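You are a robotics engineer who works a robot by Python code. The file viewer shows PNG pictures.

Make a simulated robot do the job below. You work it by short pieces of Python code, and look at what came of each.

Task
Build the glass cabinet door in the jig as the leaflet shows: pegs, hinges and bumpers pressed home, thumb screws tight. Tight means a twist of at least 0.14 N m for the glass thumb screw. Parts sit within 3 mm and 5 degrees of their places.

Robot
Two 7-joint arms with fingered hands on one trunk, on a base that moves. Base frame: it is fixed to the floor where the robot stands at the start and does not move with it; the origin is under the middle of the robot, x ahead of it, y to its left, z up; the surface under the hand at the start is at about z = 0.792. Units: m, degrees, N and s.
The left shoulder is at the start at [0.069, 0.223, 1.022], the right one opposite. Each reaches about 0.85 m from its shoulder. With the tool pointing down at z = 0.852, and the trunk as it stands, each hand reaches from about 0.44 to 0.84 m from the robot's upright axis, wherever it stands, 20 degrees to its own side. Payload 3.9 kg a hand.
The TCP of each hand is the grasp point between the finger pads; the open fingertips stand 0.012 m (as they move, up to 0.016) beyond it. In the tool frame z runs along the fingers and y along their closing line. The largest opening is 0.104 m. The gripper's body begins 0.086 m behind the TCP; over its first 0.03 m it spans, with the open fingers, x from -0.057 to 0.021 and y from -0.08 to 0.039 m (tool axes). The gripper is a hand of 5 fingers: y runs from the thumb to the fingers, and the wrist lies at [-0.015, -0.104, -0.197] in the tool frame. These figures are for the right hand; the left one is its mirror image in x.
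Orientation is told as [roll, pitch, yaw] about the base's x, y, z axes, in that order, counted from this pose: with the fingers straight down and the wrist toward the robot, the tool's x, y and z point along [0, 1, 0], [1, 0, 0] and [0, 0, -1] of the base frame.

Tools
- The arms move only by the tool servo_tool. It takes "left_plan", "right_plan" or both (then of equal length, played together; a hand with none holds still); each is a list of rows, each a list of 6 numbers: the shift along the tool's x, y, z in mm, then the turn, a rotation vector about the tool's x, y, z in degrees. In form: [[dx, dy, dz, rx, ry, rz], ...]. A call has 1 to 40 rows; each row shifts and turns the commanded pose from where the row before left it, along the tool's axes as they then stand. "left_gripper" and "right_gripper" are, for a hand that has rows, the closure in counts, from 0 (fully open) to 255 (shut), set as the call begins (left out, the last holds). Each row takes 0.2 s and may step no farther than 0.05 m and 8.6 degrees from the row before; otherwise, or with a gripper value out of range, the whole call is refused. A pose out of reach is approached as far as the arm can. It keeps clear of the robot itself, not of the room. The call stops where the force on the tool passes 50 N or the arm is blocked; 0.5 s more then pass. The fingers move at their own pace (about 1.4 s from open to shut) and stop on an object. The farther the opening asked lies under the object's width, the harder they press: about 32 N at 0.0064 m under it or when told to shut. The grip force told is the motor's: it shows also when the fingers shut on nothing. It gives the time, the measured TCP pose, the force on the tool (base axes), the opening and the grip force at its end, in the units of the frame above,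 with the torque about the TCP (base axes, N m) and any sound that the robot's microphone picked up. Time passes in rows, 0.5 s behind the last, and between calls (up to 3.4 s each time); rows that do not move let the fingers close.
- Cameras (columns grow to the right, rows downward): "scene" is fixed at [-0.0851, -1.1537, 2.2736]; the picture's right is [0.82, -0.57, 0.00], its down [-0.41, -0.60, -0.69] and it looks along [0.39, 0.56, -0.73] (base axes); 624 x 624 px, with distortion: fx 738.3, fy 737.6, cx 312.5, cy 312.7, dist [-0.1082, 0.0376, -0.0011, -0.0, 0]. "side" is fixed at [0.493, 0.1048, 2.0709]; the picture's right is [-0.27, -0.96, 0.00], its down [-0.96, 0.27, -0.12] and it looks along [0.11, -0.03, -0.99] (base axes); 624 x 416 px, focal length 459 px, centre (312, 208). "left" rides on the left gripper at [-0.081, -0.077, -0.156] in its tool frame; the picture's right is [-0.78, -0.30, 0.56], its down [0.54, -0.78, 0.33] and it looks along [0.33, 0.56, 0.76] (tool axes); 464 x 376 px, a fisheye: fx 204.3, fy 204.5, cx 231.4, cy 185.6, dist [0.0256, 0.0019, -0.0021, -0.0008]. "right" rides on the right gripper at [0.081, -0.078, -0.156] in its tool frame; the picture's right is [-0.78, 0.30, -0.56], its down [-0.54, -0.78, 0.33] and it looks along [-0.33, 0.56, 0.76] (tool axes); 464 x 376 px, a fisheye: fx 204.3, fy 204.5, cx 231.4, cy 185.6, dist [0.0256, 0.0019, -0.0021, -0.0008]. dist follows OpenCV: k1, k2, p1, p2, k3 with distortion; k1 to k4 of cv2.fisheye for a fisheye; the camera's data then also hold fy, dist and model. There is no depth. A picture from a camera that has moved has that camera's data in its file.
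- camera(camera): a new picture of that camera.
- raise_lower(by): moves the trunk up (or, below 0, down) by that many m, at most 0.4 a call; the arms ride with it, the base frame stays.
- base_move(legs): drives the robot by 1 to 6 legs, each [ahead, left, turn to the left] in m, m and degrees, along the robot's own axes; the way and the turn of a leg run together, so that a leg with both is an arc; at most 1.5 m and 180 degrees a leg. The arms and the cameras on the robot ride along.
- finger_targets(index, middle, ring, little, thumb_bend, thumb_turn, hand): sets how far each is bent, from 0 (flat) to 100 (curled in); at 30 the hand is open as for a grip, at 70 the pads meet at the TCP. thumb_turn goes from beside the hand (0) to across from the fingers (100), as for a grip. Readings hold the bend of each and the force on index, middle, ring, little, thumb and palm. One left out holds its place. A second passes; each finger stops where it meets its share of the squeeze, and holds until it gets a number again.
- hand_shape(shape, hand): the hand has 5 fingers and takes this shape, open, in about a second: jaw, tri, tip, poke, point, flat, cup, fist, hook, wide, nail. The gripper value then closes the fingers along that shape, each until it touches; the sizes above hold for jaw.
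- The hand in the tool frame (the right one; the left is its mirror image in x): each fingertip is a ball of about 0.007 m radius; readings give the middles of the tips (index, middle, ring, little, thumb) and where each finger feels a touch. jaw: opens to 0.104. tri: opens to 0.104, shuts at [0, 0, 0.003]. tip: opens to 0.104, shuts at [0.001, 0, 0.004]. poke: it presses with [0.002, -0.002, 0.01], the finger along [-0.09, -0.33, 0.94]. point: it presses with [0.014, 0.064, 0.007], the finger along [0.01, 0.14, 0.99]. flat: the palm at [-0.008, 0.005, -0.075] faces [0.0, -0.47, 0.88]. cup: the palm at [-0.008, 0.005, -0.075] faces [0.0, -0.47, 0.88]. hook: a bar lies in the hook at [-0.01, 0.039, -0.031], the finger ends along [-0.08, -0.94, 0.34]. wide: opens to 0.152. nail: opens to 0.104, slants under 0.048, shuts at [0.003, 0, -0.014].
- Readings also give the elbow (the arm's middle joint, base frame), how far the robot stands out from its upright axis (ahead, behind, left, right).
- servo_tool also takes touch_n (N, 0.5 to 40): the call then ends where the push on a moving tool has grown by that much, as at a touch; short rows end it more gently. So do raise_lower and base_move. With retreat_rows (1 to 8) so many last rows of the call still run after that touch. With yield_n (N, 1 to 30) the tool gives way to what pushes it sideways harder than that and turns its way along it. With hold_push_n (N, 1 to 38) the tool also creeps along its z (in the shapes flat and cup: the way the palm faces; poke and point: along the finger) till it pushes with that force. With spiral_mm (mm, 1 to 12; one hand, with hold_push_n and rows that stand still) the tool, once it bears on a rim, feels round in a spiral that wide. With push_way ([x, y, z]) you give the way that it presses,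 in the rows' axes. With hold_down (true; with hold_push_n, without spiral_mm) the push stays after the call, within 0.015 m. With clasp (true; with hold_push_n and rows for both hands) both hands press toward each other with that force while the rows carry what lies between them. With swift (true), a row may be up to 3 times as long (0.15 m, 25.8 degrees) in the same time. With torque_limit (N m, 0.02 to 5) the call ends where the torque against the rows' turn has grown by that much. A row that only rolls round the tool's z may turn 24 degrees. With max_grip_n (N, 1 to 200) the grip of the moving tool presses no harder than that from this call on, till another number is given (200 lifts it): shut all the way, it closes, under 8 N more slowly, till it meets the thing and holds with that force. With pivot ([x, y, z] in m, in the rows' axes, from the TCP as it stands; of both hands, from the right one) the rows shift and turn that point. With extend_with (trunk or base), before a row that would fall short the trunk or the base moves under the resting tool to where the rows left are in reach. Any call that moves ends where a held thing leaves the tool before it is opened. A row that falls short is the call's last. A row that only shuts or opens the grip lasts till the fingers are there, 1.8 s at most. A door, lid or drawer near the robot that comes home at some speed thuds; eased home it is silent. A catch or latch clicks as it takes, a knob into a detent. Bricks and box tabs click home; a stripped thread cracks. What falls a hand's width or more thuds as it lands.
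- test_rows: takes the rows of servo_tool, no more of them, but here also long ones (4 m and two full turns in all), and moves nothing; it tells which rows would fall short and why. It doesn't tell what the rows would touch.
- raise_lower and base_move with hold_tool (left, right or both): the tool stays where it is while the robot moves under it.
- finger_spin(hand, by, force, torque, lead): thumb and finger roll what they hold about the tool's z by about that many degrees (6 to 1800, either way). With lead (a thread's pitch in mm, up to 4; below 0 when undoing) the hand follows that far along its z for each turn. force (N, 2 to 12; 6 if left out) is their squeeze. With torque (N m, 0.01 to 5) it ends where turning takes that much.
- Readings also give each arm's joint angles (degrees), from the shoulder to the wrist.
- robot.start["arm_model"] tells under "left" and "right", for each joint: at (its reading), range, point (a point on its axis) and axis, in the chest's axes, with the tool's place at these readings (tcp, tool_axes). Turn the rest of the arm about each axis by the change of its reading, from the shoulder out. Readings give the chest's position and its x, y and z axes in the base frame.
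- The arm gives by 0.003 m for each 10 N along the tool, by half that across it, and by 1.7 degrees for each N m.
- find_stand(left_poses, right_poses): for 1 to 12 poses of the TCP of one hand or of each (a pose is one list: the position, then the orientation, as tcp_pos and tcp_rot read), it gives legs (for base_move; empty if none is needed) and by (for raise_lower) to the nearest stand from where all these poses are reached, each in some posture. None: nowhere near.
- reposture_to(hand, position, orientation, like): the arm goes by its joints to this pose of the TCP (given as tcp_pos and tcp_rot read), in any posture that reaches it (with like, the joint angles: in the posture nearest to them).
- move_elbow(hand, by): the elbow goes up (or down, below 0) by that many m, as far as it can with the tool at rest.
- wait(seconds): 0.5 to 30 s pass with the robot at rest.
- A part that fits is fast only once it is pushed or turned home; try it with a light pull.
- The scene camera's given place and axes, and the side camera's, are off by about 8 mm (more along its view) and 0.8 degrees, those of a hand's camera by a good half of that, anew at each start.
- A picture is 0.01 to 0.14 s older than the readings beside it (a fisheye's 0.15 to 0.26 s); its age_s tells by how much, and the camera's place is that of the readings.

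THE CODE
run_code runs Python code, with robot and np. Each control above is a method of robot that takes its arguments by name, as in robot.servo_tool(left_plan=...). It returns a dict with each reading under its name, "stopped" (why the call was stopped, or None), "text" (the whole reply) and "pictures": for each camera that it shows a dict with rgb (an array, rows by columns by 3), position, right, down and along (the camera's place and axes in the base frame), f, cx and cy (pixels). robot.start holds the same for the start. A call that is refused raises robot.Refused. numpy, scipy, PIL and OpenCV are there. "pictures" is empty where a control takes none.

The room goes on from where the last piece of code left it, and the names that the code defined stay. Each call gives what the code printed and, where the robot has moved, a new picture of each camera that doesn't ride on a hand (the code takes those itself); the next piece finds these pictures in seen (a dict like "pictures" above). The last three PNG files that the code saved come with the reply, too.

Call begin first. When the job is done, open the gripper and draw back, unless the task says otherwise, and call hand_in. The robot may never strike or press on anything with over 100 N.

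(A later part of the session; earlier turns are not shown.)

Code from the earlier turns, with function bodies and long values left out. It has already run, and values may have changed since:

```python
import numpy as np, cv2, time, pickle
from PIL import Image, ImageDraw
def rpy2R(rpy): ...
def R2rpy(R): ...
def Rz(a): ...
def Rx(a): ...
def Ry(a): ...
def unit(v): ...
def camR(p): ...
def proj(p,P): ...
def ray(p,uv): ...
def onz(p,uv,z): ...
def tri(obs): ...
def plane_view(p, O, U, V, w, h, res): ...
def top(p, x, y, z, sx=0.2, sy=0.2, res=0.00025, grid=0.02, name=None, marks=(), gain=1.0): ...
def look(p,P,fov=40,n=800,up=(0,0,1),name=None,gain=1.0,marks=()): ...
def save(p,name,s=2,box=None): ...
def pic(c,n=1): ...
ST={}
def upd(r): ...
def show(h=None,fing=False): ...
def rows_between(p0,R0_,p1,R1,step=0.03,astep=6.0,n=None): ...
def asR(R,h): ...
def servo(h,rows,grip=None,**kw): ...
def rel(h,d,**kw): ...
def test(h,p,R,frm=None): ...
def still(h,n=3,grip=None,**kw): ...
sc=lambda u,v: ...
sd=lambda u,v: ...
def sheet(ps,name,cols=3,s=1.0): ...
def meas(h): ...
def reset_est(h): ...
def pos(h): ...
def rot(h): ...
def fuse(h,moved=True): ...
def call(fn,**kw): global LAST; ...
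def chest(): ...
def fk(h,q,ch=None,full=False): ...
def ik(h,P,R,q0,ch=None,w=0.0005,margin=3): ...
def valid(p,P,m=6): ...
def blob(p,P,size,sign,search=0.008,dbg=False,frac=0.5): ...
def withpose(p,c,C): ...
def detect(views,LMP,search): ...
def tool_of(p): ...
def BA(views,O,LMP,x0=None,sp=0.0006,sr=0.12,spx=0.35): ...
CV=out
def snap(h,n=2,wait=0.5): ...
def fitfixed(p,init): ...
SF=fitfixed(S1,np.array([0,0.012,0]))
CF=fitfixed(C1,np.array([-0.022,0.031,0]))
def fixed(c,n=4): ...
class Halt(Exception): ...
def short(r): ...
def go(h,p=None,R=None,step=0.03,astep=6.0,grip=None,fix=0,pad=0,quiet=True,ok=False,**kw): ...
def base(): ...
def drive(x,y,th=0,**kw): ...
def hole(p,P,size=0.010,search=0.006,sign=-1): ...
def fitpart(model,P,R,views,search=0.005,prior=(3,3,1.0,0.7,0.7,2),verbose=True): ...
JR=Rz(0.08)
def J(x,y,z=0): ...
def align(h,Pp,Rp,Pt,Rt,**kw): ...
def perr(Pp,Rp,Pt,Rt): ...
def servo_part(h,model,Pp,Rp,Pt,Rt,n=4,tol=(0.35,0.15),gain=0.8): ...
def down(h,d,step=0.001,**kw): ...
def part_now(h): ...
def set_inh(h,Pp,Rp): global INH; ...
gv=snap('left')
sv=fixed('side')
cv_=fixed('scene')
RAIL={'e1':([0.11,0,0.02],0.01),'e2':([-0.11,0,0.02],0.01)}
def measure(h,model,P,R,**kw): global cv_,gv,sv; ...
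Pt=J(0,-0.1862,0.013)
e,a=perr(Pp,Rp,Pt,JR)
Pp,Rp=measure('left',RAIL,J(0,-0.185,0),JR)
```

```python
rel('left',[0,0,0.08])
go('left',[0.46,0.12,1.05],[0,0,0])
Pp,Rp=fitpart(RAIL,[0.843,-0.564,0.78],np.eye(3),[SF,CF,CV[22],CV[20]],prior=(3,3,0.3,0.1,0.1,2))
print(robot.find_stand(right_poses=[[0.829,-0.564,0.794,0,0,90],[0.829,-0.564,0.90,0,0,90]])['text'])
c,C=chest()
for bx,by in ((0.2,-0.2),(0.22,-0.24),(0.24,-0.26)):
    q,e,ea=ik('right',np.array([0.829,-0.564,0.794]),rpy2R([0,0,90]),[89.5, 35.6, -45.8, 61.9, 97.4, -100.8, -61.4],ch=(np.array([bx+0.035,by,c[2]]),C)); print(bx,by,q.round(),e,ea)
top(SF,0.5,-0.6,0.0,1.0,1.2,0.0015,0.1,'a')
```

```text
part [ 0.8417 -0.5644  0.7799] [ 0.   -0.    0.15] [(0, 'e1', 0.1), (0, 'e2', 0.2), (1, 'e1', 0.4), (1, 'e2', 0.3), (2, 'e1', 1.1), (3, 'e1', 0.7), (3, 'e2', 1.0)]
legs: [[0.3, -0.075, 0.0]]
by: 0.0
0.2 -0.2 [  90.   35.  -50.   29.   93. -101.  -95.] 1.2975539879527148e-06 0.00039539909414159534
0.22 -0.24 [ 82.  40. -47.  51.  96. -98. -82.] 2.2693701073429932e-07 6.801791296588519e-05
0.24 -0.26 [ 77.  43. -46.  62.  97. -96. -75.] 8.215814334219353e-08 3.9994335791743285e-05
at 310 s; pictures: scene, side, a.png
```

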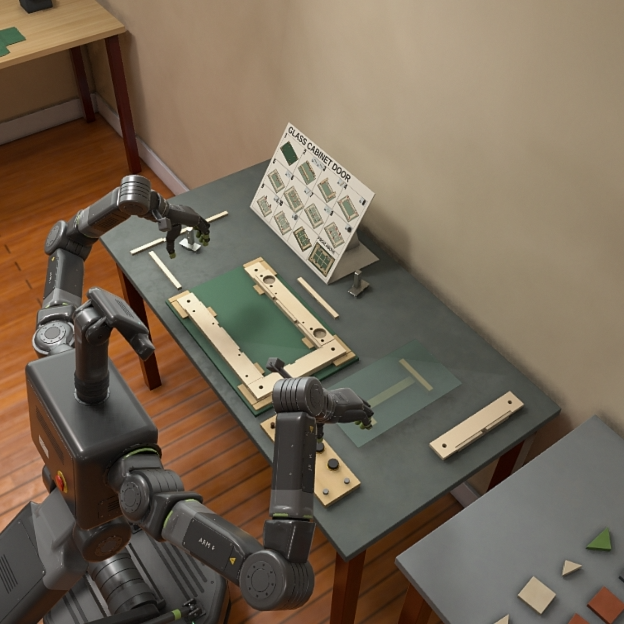

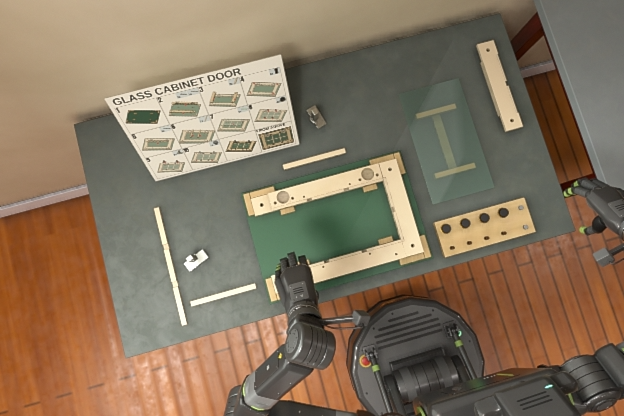

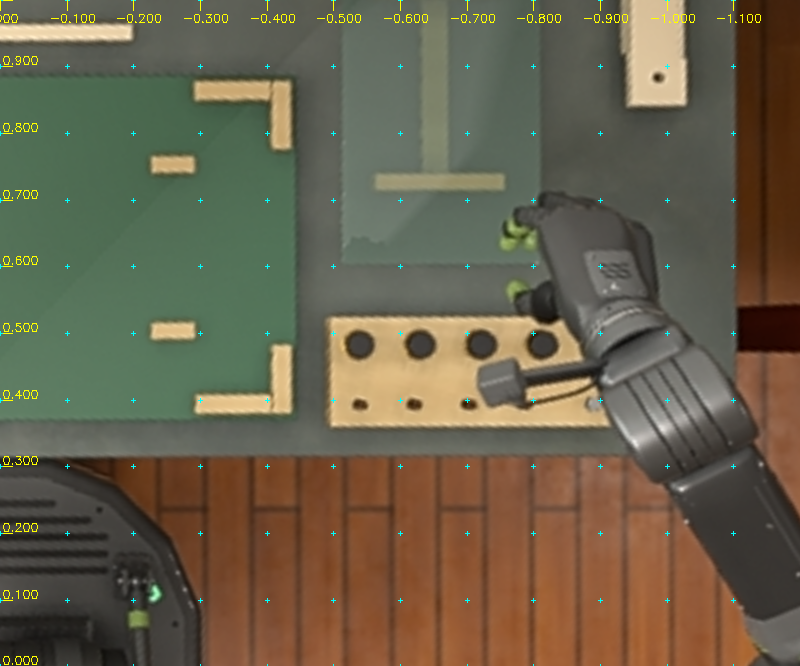

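```python
drive(0.22,-0.24,touch_n=15)
go('right',[0.8277,-0.5644,0.92],[0,0,90.15],grip=80); print(ST['right_joint angles'],ST['right_elbow'])
Pp,Rp=measure('right',RAIL,[0.8417,-0.5644,0.78],Rz(0.15),prior=(3,3,0.3,0.1,0.1,2)); fitpart(RAIL,Pp,Rp,[gv,sv,cv_],prior=(3,3,0.3,0.1,0.1,2))
Pr=np.array([0.8417-0.014,-0.5644,0.78])
go('right',Pr+[0,0,0.05],[0,0,90.15],touch_n=4)
go('right',Pr+[0,0,0.0135],[0,0,90.15],step=0.005,touch_n=4,quiet=False)
still('right',4,grip=255,max_grip_n=25); show('right',True)
rel('right',[0,0,0.02],step=0.005); call('wait',seconds=0.5); show('right',True)
Pp,Rp=measure('right',RAIL,[0.8417,-0.5644,0.80],Rz(0),prior=(3,3,1,0.3,1.5,2)); fitpart(RAIL,Pp,Rp,[gv,sv,cv_],prior=(3,3,1,0.3,1.5,2)); set_inh('right',Pp,Rp)
save(gv,'a')
```

```text
base [ 0.221  -0.2434  0.5   ] [0.2553, -0.242, 1.0266] None
[114.6, 43.5, -95.0, 47.8, 131.4, -94.0, -81.2] [0.5415, -0.6727, 1.0725]
part [ 0.8421 -0.5653  0.7798] [ 0.   -0.03  0.46] [(0, 'e2', 0.5), (1, 'e1', 0.1), (1, 'e2', 0.4)]
right p=[0.8268, -0.5634, 0.7936] r=[-0.2, -0.1, 90.1] F=[0.2, 0.0, -0.6] T=[0.02, 0.0, 0.04] w=0.0726 g=0.0
right p=[0.827, -0.5635, 0.7934] r=[-0.2, -0.1, 90.1] F=[-0.3, 0.5, -1.3] T=[0.02, 0.02, -0.02] w=0.0393 g=24.9
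   ff=[13.2, 7.8, 3.6, 0.1, 24.8, 0.0] bend=[54.0, 54.0, 55.0, 59.0, 55.0, 100.0] tips=[[0.0062, 0.0276, 0.0035], [-0.0106, 0.0287, 0.0039], [-0.0279, 0.0272, 0.0014], [-0.0436, 0.0237, -0.0123], [0.0011, -0.031, 0.0029]]
    left_mean force : [0.09, 0.15, 0.02]
    right_mean force : [0.07, 0.02, 0.04]
    right_touch : [[0.0063, 0.0239, 0.0042], [-0.0113, 0.0225, 0.0034], [-0.0274, 0.022, 0.0004], None, [0.0007, -0.0258, 0.0029]]
right p=[0.8254, -0.5638, 0.8136] r=[-0.1, -0.2, 90.1] F=[-1.0, 0.7, -2.5] T=[-0.02, 0.04, 0.02] w=0.0385 g=24.8
   ff=[12.2, 8.3, 4.4, 0.0, 24.7, 0.1] bend=[54.0, 54.0, 54.0, 59.0, 55.0, 100.0] tips=[[0.0064, 0.0271, 0.004], [-0.0106, 0.0287, 0.0039], [-0.0279, 0.0281, 0.0007], [-0.0436, 0.0237, -0.0123], [-0.0012, -0.0318, 0.0031]]
    left_mean force : [-0.08, -0.29, -0.4]
    right_mean force : [0.05, 0.15, -1.43]
    right_touch : [[0.0065, 0.0225, 0.0043], [-0.0117, 0.0233, 0.0034], [-0.028, 0.023, 0.0015], None, [-0.001, -0.0268, 0.0027]]
part [ 0.8418 -0.5656  0.7987] [-0.    0.56 -0.78] [(0, 'e2', 0.2), (1, 'e1', 0.1), (1, 'e2', 0.1)]
at 330 s; pictures: scene, side, a.png
```

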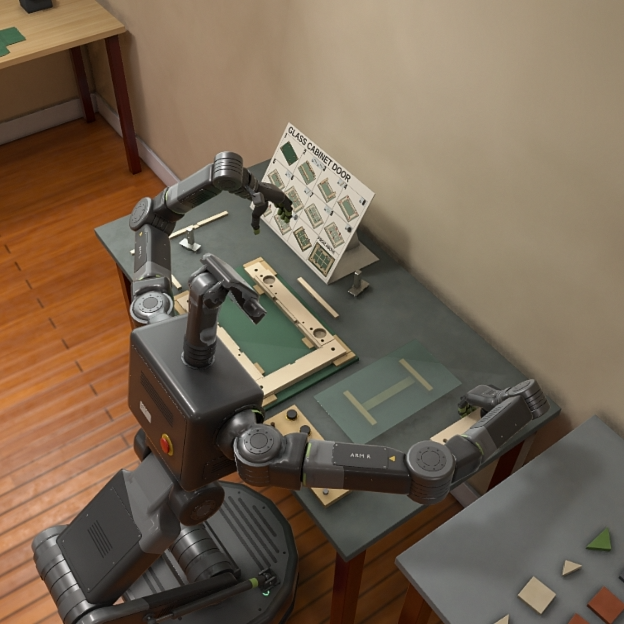

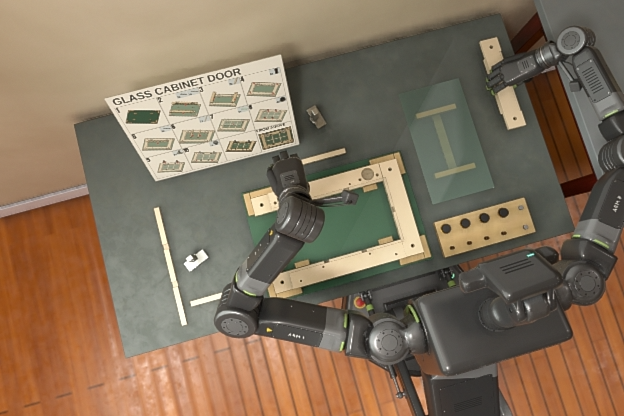

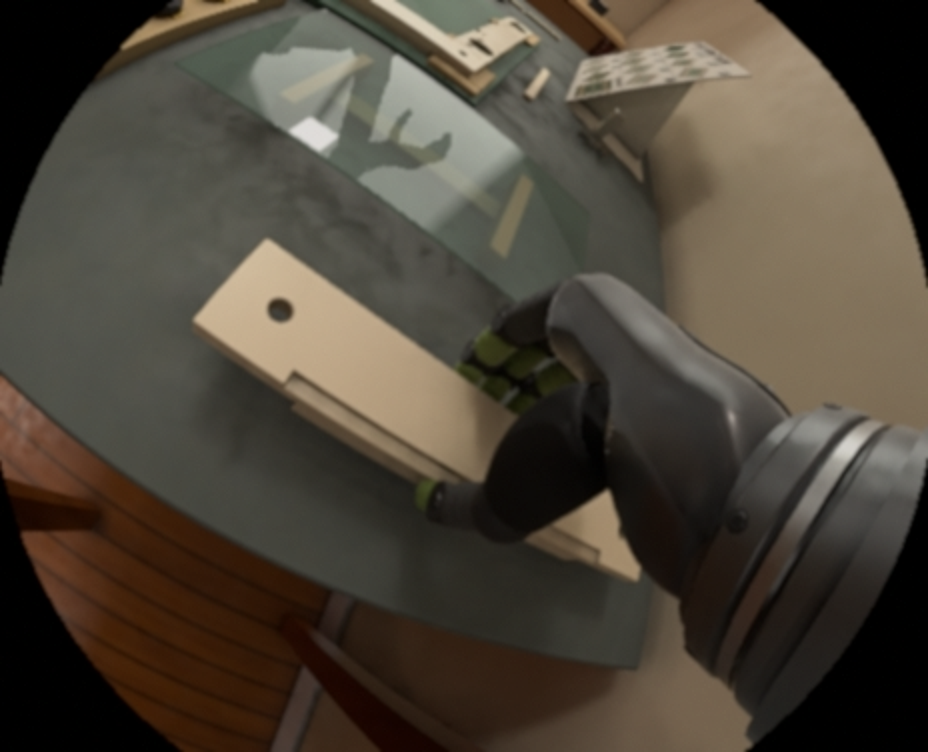

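```python
rel('right',[0,0,0.08],step=0.012)
go('right',[0.785,-0.32,0.895],[0,0,90],step=0.02)
drive(0.0,-0.20); drive(0.0,0.20)
align('right',*part_now('right'),J(0,0.1865,0.07),JR,step=0.02)
align('right',*part_now('right'),J(0,0.1865,0.018),JR,step=0.012,touch_n=4)
print(ST['right_joint angles'])
Pp,Rp=measure('right',RAIL,*part_now('right'),search=0.008); print(*perr(Pp,Rp,J(0,0.1865,0.018),JR))
fitpart(RAIL,Pp,Rp,[gv,sv,cv_]); save(gv,'a')
```

```text
base [-0.0008 -0.1927  0.2   ] [0.0313, -0.195, 1.0279] None
base [0.0009 0.1867 0.1   ] [0.0331, 0.19, 1.0279] None
[108.5, 23.5, -99.7, 77.7, 123.0, -55.8, -46.8]
[-0.4131  0.6942  0.2243] [ 0.0095 -0.0617 -0.4474]
part [0.5753 0.188  0.8103] [ 0.01 -0.07 -0.37] [(0, 'e2', 0.3), (1, 'e1', 0.1), (1, 'e2', 0.1), (2, 'e1', 0.1), (2, 'e2', 0.2)]
at 345 s; pictures: scene, side, a.png
```

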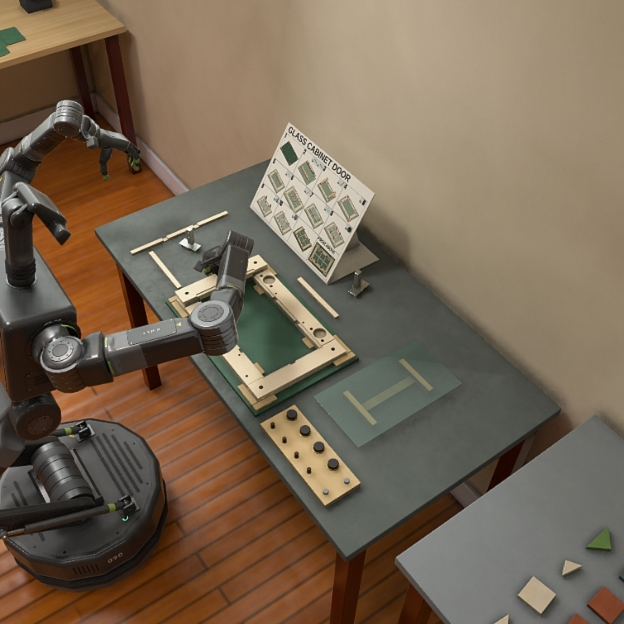

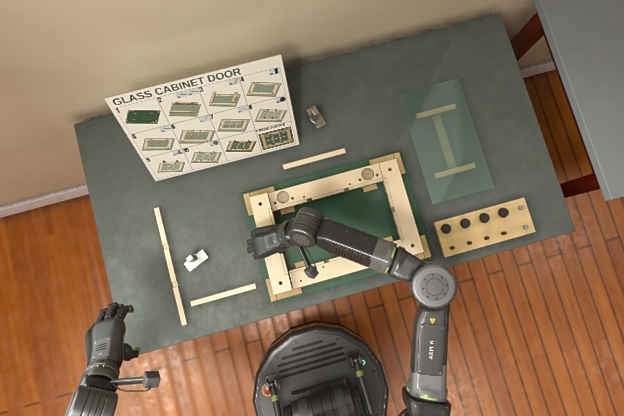

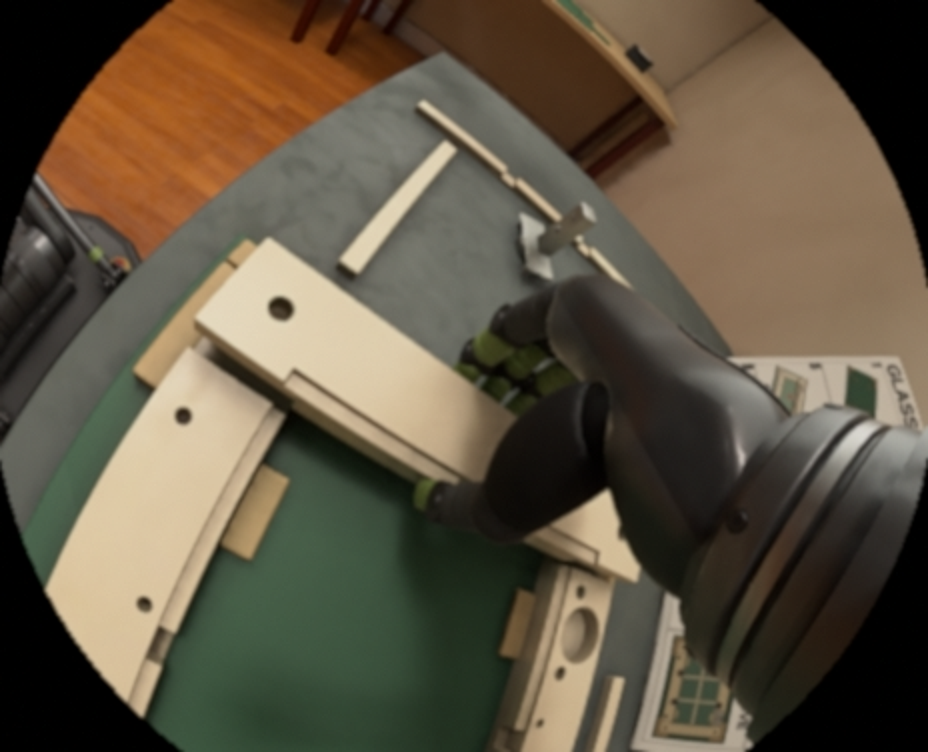

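```python
Pt=J(0,0.1864,0.013)
Pp,Rp=servo_part('right',RAIL,Pp,Rp,Pt,JR,n=7,tol=(0.4,0.2),gain=0.9)
e,a=perr(Pp,Rp,Pt,JR)
if abs(a[2])<0.3:
    down('right',0.0145,step=0.002,touch_n=4)
    Pp,Rp=measure('right',RAIL,Pp-[0,0,0.011],Rp); print(*perr(Pp,Rp,J(0,0.185,0),JR)); show('right'); save(gv,'a')
```

```text
err [ 0.3889 -0.5632 -0.0247] [ 0.0017  0.1891 -0.1281] tool [-0.47 -0.05 91.17] [54.0, 54.0, 55.0, 59.0, 55.0, 100.0]
err [ 0.4459 -0.2957  0.2964] [ 0.0007 -0.3098 -1.2004] tool [-0.63 -0.03 91.21] [54.0, 54.0, 55.0, 59.0, 55.0, 100.0]
err [0.5962 0.2369 0.2714] [-0.     -0.0182  1.0286] tool [-0.31 -0.   92.37] [54.0, 54.0, 55.0, 59.0, 55.0, 100.0]
err [-0.2024 -0.1219 -0.0835] [ 0.0011  1.0296 -0.1576] tool [-0.27 -0.   91.48] [54.0, 54.0, 54.0, 59.0, 55.0, 100.0]
err [-0.5118 -0.3246  0.0833] [ 0.0006  0.33   -0.0319] tool [-1.09 -0.01 91.62] [54.0, 54.0, 54.0, 59.0, 55.0, 100.0]
err [ 0.7663  0.3641 -0.3471] [-0.0006  0.0235  0.0932] tool [-1.37 -0.07 91.66] [54.0, 54.0, 54.0, 59.0, 55.0, 100.0]
err [-0.1502  0.2343 -0.2123] [-0.0004 -0.0388 -0.0509] tool [-1.42 -0.11 91.61] [54.0, 54.0, 54.0, 59.0, 55.0, 100.0]
[-0.3906  1.3577 -0.4412] [ 0.0001 -0.0923 -0.0172]
right p=[0.5598, 0.1877, 0.8053] r=[-1.5, -0.1, 91.6] F=[0.9, 2.1, 1.5] T=[0.0, 0.04, -0.01] w=0.038 g=24.7
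    left_mean force : [0.21, 0.3, 0.03]
    right_mean force : [0.62, 0.79, -0.12]
    right_touch : [[0.0046, 0.0233, 0.0042], [-0.0113, 0.0231, 0.004], [-0.0282, 0.0235, 0.0005], None, [-0.0005, -0.0259, 0.0029]]
at 356 s; pictures: scene, side, a.png
```

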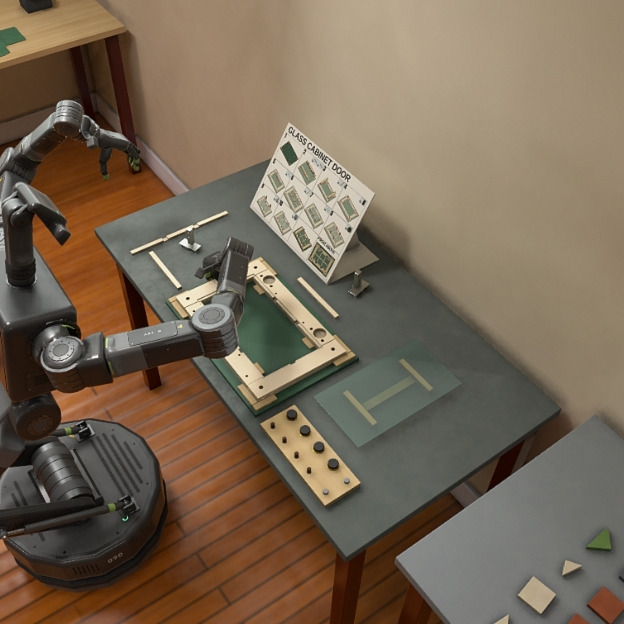

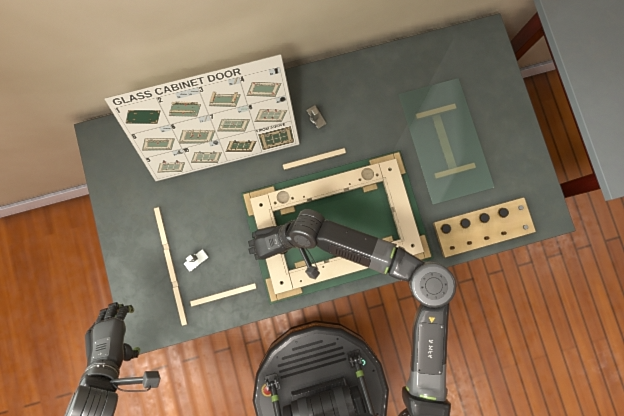

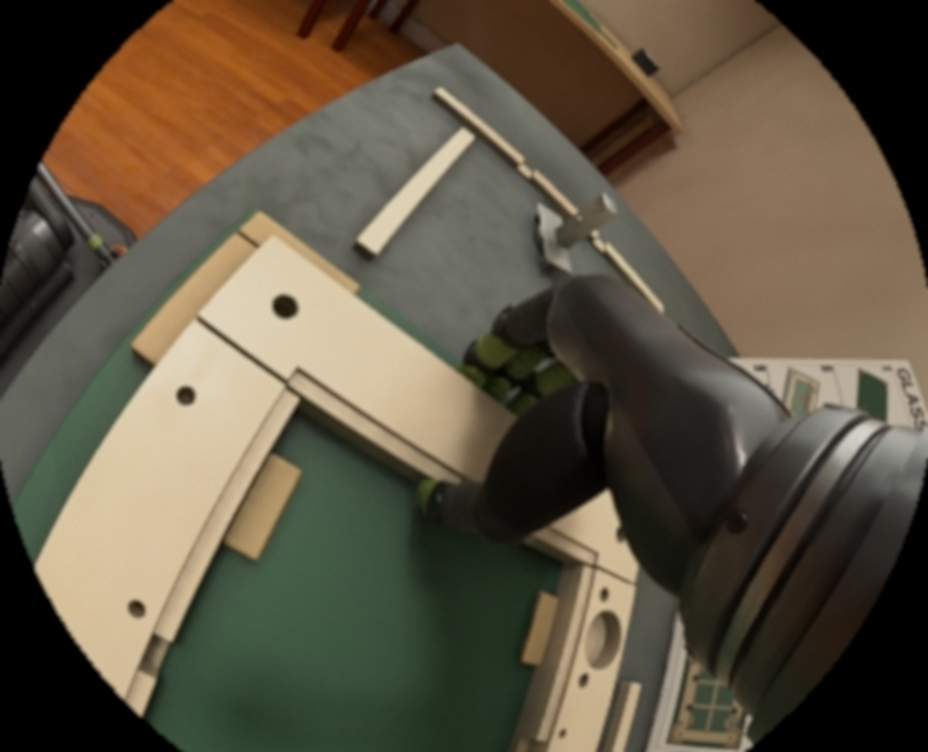

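```python
rel('right',[0.0002,-0.0015,0.0003],step=0.0005,touch_n=5,ok=True)
Pp,Rp=measure('right',RAIL,Pp-[0,0.001,0],Rp); print(*perr(Pp,Rp,J(0,0.185,0),JR)); show('right')
still('right',3,grip=80)
rel('right',[0,0,0.03],step=0.008); rel('right',[0,0,0.03])
Pp,Rp=measure('right',RAIL,J(0,0.185,0),JR); print(*perr(Pp,Rp,J(0,0.185,0),JR))
top(gv,0.576,0.17,0.812,0.32,0.16,0.0003,0.02,'a',gain=1.3)
rel('right',[0,0,0.05]); go('right',[0.50,-0.05,0.95],[0,0,0])
drive(-0.08,0.0)
sv=fixed('side'); top(sv,0.576,0,0.812,0.34,0.5,0.0004,0.05,'b')
```

```text
[-0.7099  0.1635 -0.7874] [ 0.0005 -0.1968  0.1371]
right p=[0.5603, 0.1865, 0.8058] r=[-1.5, -0.1, 91.6] F=[2.2, 1.4, 0.2] T=[0.02, 0.01, 0.02] w=0.0375 g=24.9
    left_mean force : [-0.07, 0.13, 0.02]
    right_mean force : [1.54, 1.27, 0.74]
    right_touch : [[0.0067, 0.024, 0.0043], [-0.0117, 0.0224, 0.004], [-0.0287, 0.0234, -0.0001], None, [-0.0003, -0.0258, 0.0031]]
[-0.4754  0.0799 -0.6382] [-0.0001 -0.1037  0.0164]
base [-0.0805  0.001   0.2   ] [-0.0491, 0.0038, 1.0269] None
at 369 s; pictures: scene, side, a.png, b.png
```

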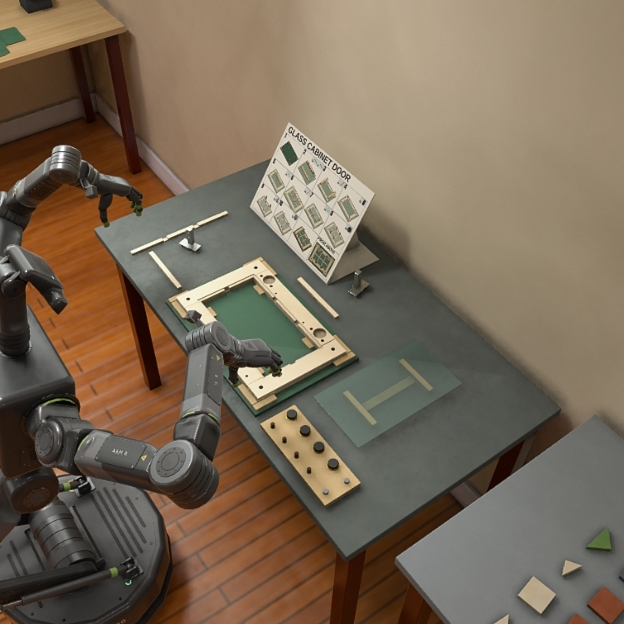

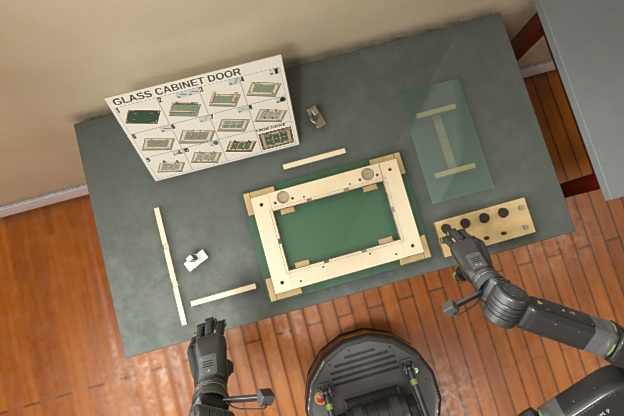

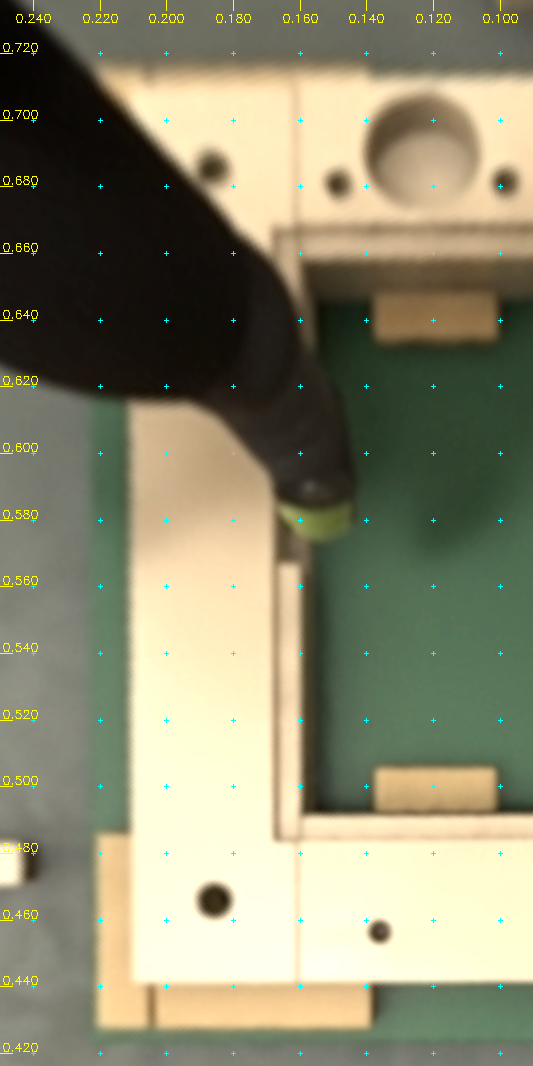

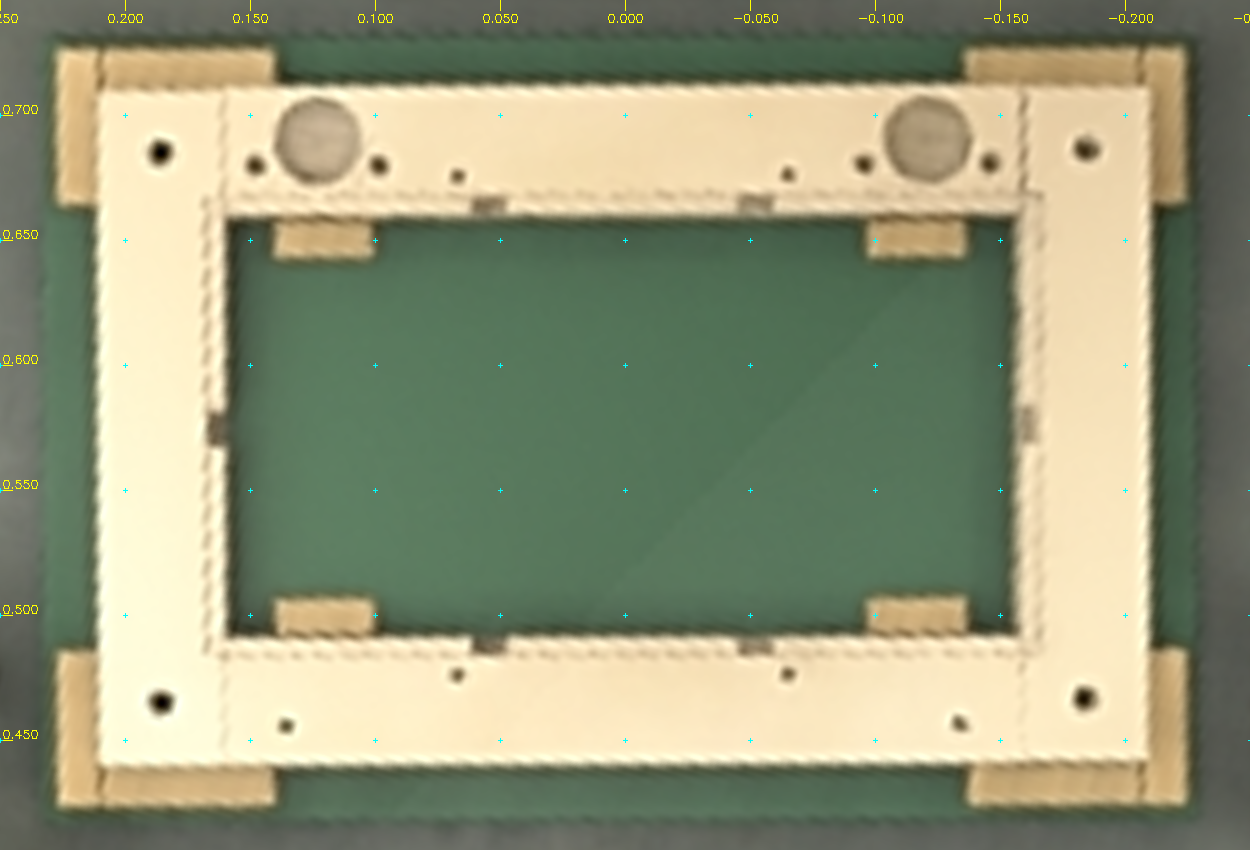

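```python
go('right',[0.47,-0.33,0.90],[0,0,0])
for sh in ('nail','tri','tip'):
    call('hand_shape',shape=sh,hand='right')
    for g in (170,200,230):
        still('right',2,grip=g); print(sh,g,ST['right_width'],ST['right_fingertips'])
still('right',2,grip=190)
go('right',[0.47,-0.36,0.845],[0,0,0]); a=snap('right',4)
go('right',[0.45,-0.25,0.845],[0,0,-10]); b=snap('right',4)
save(a,'a')
ims=[look(v,P,16,450,gain=1.3)['rgb'] for v in (a,b) for P in ([0.4317,-0.29,0.802],[0.4867,-0.29,0.80],[0.4317,-0.34,0.802])]
sheet(ims,'b')
```

```text
nail 170 0.0345 [[0.0021, 0.0258, -0.0142], [-0.0085, -0.0043, -0.0467], [-0.0249, -0.0068, -0.0559], [-0.0362, -0.0076, -0.0625], [0.0013, -0.0249, -0.0153]]
nail 200 0.0218 [[0.0025, 0.0173, -0.0141], [-0.0085, -0.0043, -0.0467], [-0.0246, -0.0065, -0.0554], [-0.0372, -0.0072, -0.0626], [0.0025, -0.0192, -0.015]]
nail 230 0.0098 [[0.0033, 0.0118, -0.014], [-0.0085, -0.0027, -0.0468], [-0.0246, -0.0065, -0.0554], [-0.0355, -0.008, -0.0616], [0.002, -0.0131, -0.0146]]
tri 170 0.0335 [[0.0093, 0.0247, 0.0042], [-0.0087, 0.0244, 0.0043], [-0.0246, -0.0065, -0.0554], [-0.0365, -0.0079, -0.0619], [0.0005, -0.0248, 0.0023]]
tri 200 0.0216 [[0.0089, 0.0179, 0.0041], [-0.0089, 0.0175, 0.004], [-0.0246, -0.0065, -0.0554], [-0.0365, -0.0079, -0.0619], [0.0002, -0.0183, 0.0027]]
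tri 230 0.0089 [[0.0088, 0.0117, 0.0043], [-0.0091, 0.0123, 0.0041], [-0.0246, -0.0065, -0.0554], [-0.035, -0.0082, -0.0612], [-0.0002, -0.0115, 0.0023]]
tip 170 0.033 [[0.0, 0.0244, 0.004], [-0.0086, -0.0038, -0.0467], [-0.0246, -0.0065, -0.0554], [-0.0369, -0.0083, -0.0618], [0.0, -0.024, 0.003]]
tip 200 0.0202 [[0.0002, 0.0177, 0.0041], [-0.0086, -0.0038, -0.0467], [-0.0246, -0.0065, -0.0554], [-0.0369, -0.0083, -0.0618], [0.0, -0.0194, 0.0027]]
tip 230 0.0105 [[0.0011, 0.0116, 0.005], [-0.0093, -0.0038, -0.0458], [-0.0246, -0.0065, -0.0554], [-0.0354, -0.0072, -0.0614], [0.0003, -0.013, 0.0031]]
at 392 s; pictures: scene, side, a.png, b.png
```

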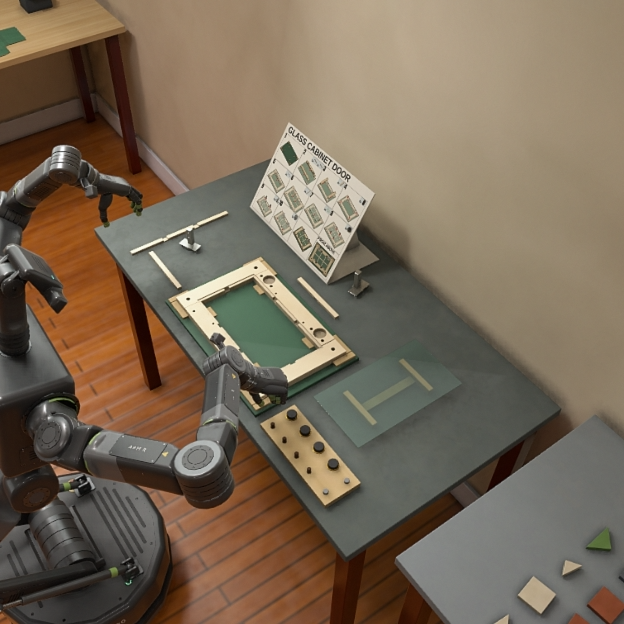

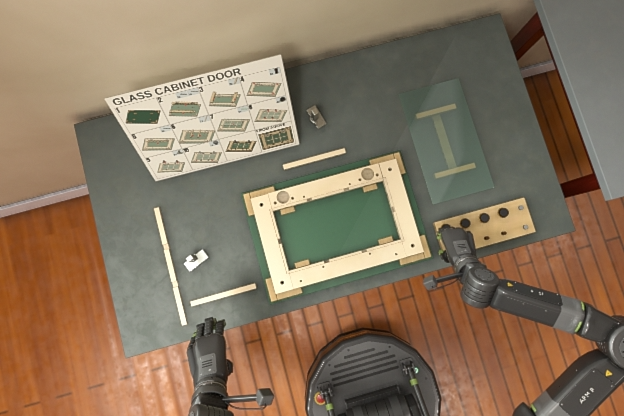

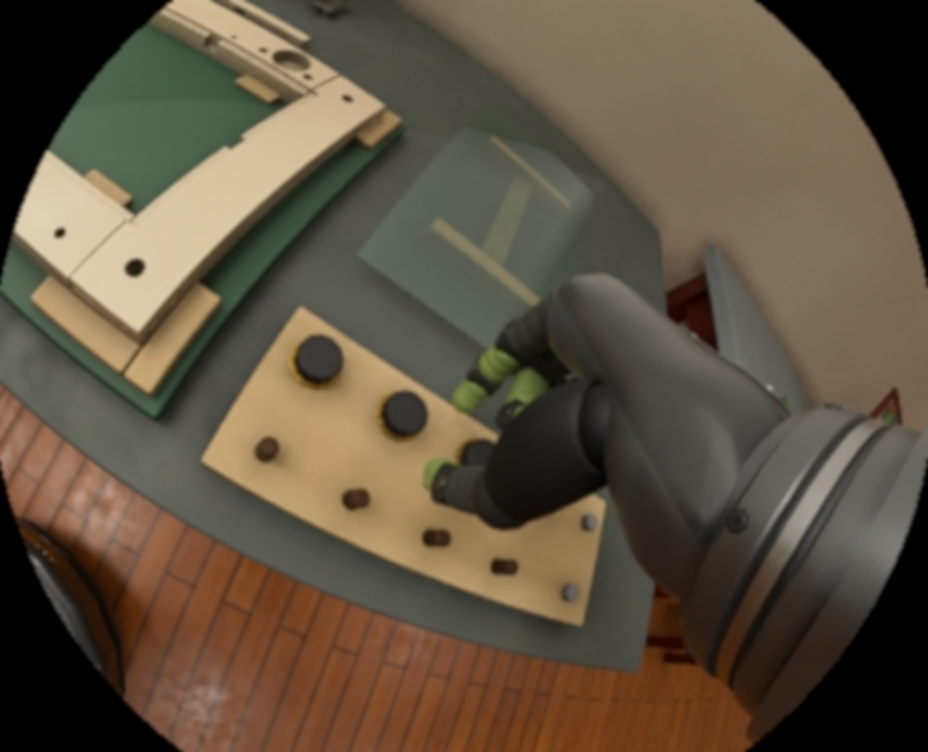

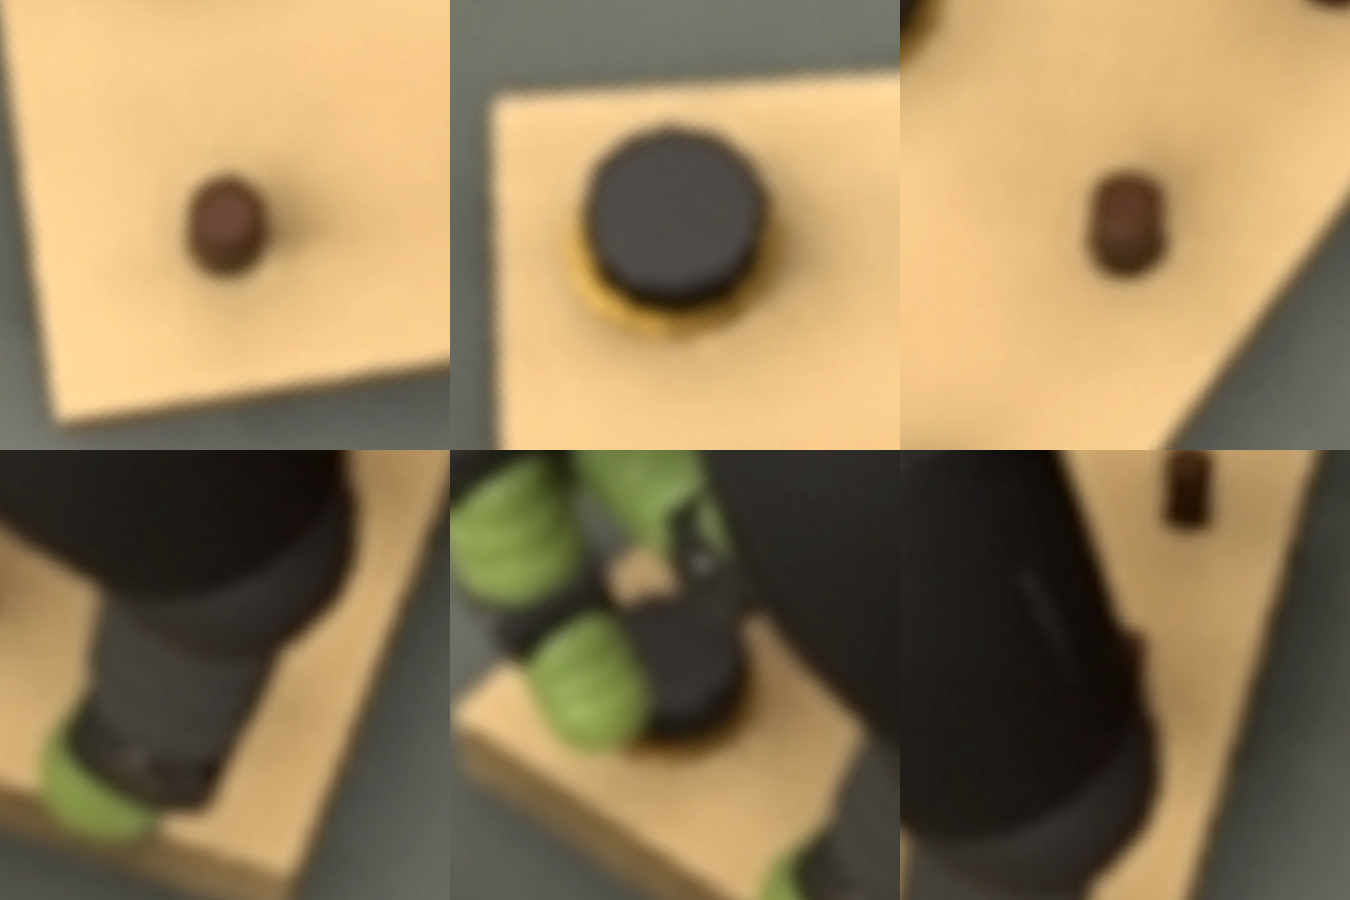

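```python
go('right',[0.47,-0.22,0.88],[0,0,-10])
go('right',[0.44,-0.33,0.86],[0,-35,-45]); c_=snap('right',4); print(c_['position'])
def vview(p,P,w=0.06,h=0.05,res=0.0001,name=None,gain=1.0,grid=0.005):
    P=np.array(P,float); d=P-p['position']; d[2]=0; d=unit(d); U=np.cross(d,[0,0,1])
    W,H=int(w/res),int(h/res)
    im=np.ascontiguousarray(np.clip(plane_view(p,P,U,[0,0,-1],W,H,res)*float(gain),0,255).astype(np.uint8))
    for gz in np.arange(np.ceil((P[2]-h/2)/grid),np.floor((P[2]+h/2)/grid)+1)*grid:
        v=int(round(H/2-(gz-P[2])/res)); cv2.putText(im,'%.3f'%gz,(2,v-2),0,0.4,(255,255,0),1)
        for gu in np.arange(-int(w/2/grid),int(w/2/grid)+1)*grid: cv2.drawMarker(im,(int(round(W/2+gu/res)),v),(0,255,255),0,5 if gu else 11,1)
    if name: Image.fromarray(im).save(name+'.png')
    return im
save(c_,'a')
ims=[vview(c_,P,0.045,0.045,gain=1.3) for P in ([0.4317,-0.2901,0.80],[0.4318,-0.3403,0.80],[0.4867,-0.2901,0.80],[0.4867,-0.346,0.80],[0.432,-0.39,0.80],[0.4325,-0.508,0.80])]
sheet(ims,'b')
ims=[top(v,0.46,-0.29,0.795,0.13,0.09,0.0002,0.01) for v in (a,c_,CV[28])]; sheet(ims,'c')
```

```text
[ 0.384  -0.1669  0.9393]
at 396 s; pictures: scene, side, a.png, b.png, c.png
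```

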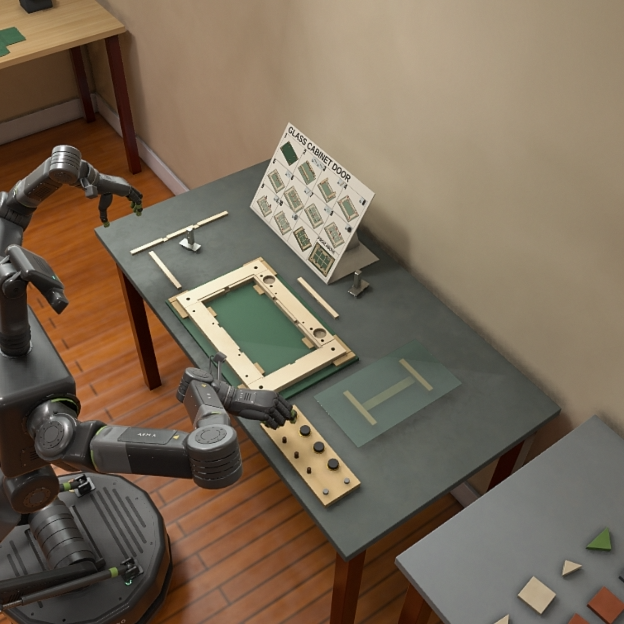

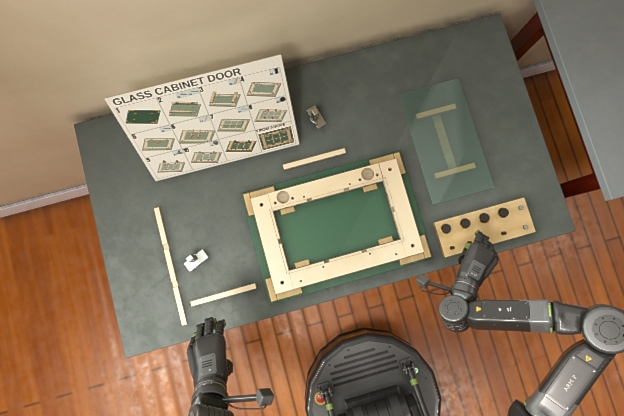

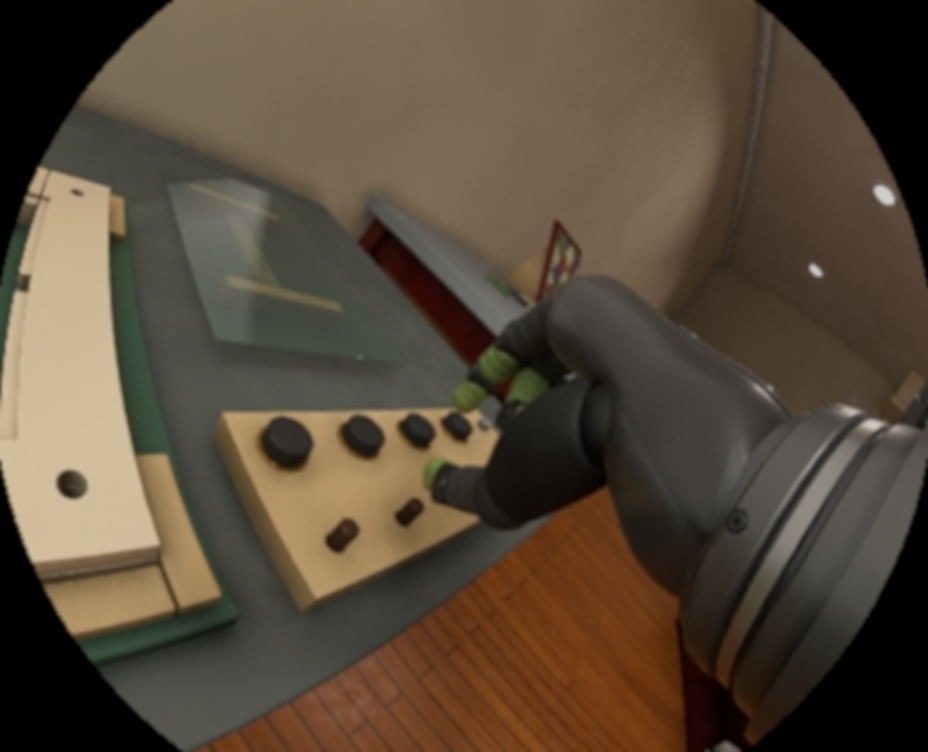

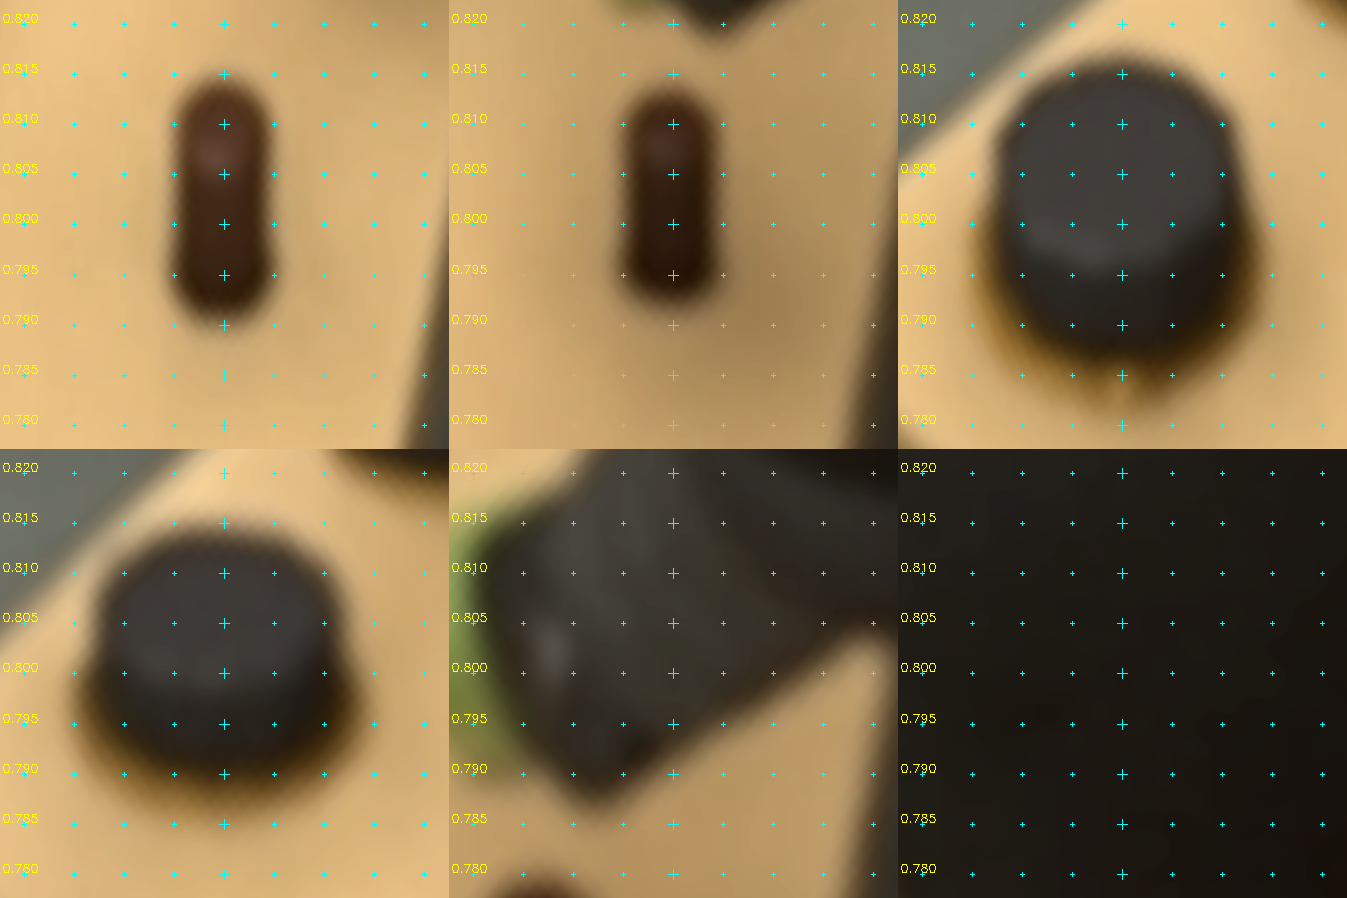

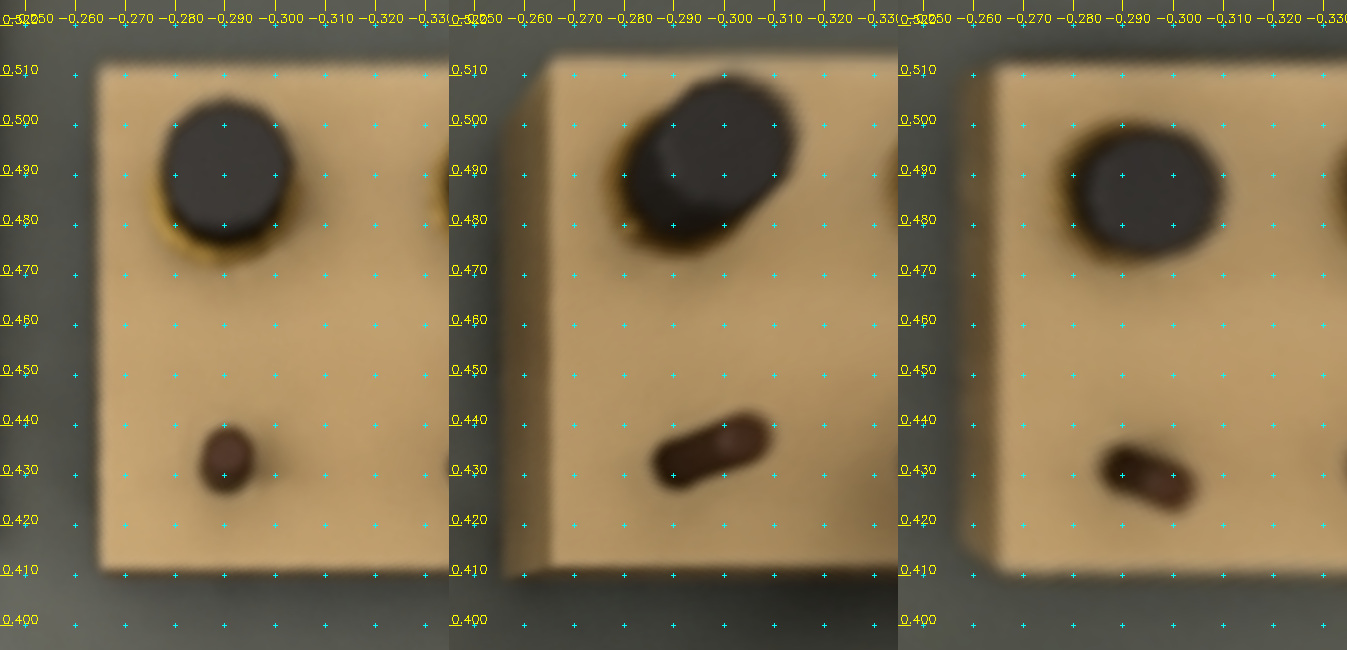

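```python
go('right',[0.46,-0.30,0.90],[0,0,0])
drive(-0.02,-0.02)
go('right',[0.635,-0.225,0.86],[0,0,0],grip=225)
a=snap('right')
go('right',[0.635,-0.225,0.8095],[0,0,0],step=0.006,touch_n=3)
r=rel('right',[0,0.012,0],step=0.0007,touch_n=3,ok=True)
rel('right',[0,-0.006,0],step=0.003); rel('right',[0,0,0.04])
go('right',[0.70,-0.25,0.86],[0,0,0]); b=snap('right')
ims=[top(v,0.676,-0.175,0.812,0.09,0.09,0.00015,0.02,gain=1.3) for v in (a,b)]; sheet(ims,'a',2)
for v in (a,b): print(hole(v,J(0.11,-0.185,0.02)),hole(v,J(0.104,-0.147,0.02),0.008),hole(v,J(-0.11,-0.185,0.02)))
```

```text
base [-0.0211 -0.0206  0.4   ] [0.0097, -0.0177, 1.0283] None
right p=[0.6351, -0.2144, 0.8096] r=[-0.1, 0.0, -0.1] F=[0.5, -2.4, 0.8] T=[-0.01, 0.01, 0.02] w=0.0129 g=0.1
    right_touch : [[0.0073, 0.0164, 0.0], None, None, None, [0.0066, -0.0165, -0.0007]]
    stopped in row 18 (right hand) : the force on the tool changed by as much as was asked; the commanded pose now lies on the row's line, as far along as the tool got
   STOPPED: stopped in row 18 (right hand): the force on the tool changed by as much as was asked; the commanded pose now lies on the row's line, as far along as the tool got
[ 0.6859 -0.1846  0.812 ] [ 0.6802 -0.146   0.812 ] [ 0.4664 -0.1844  0.812 ]
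[ 0.6862 -0.182   0.812 ] [ 0.6806 -0.1447  0.812 ] None
at 412 s; pictures: scene, side, a.png
```

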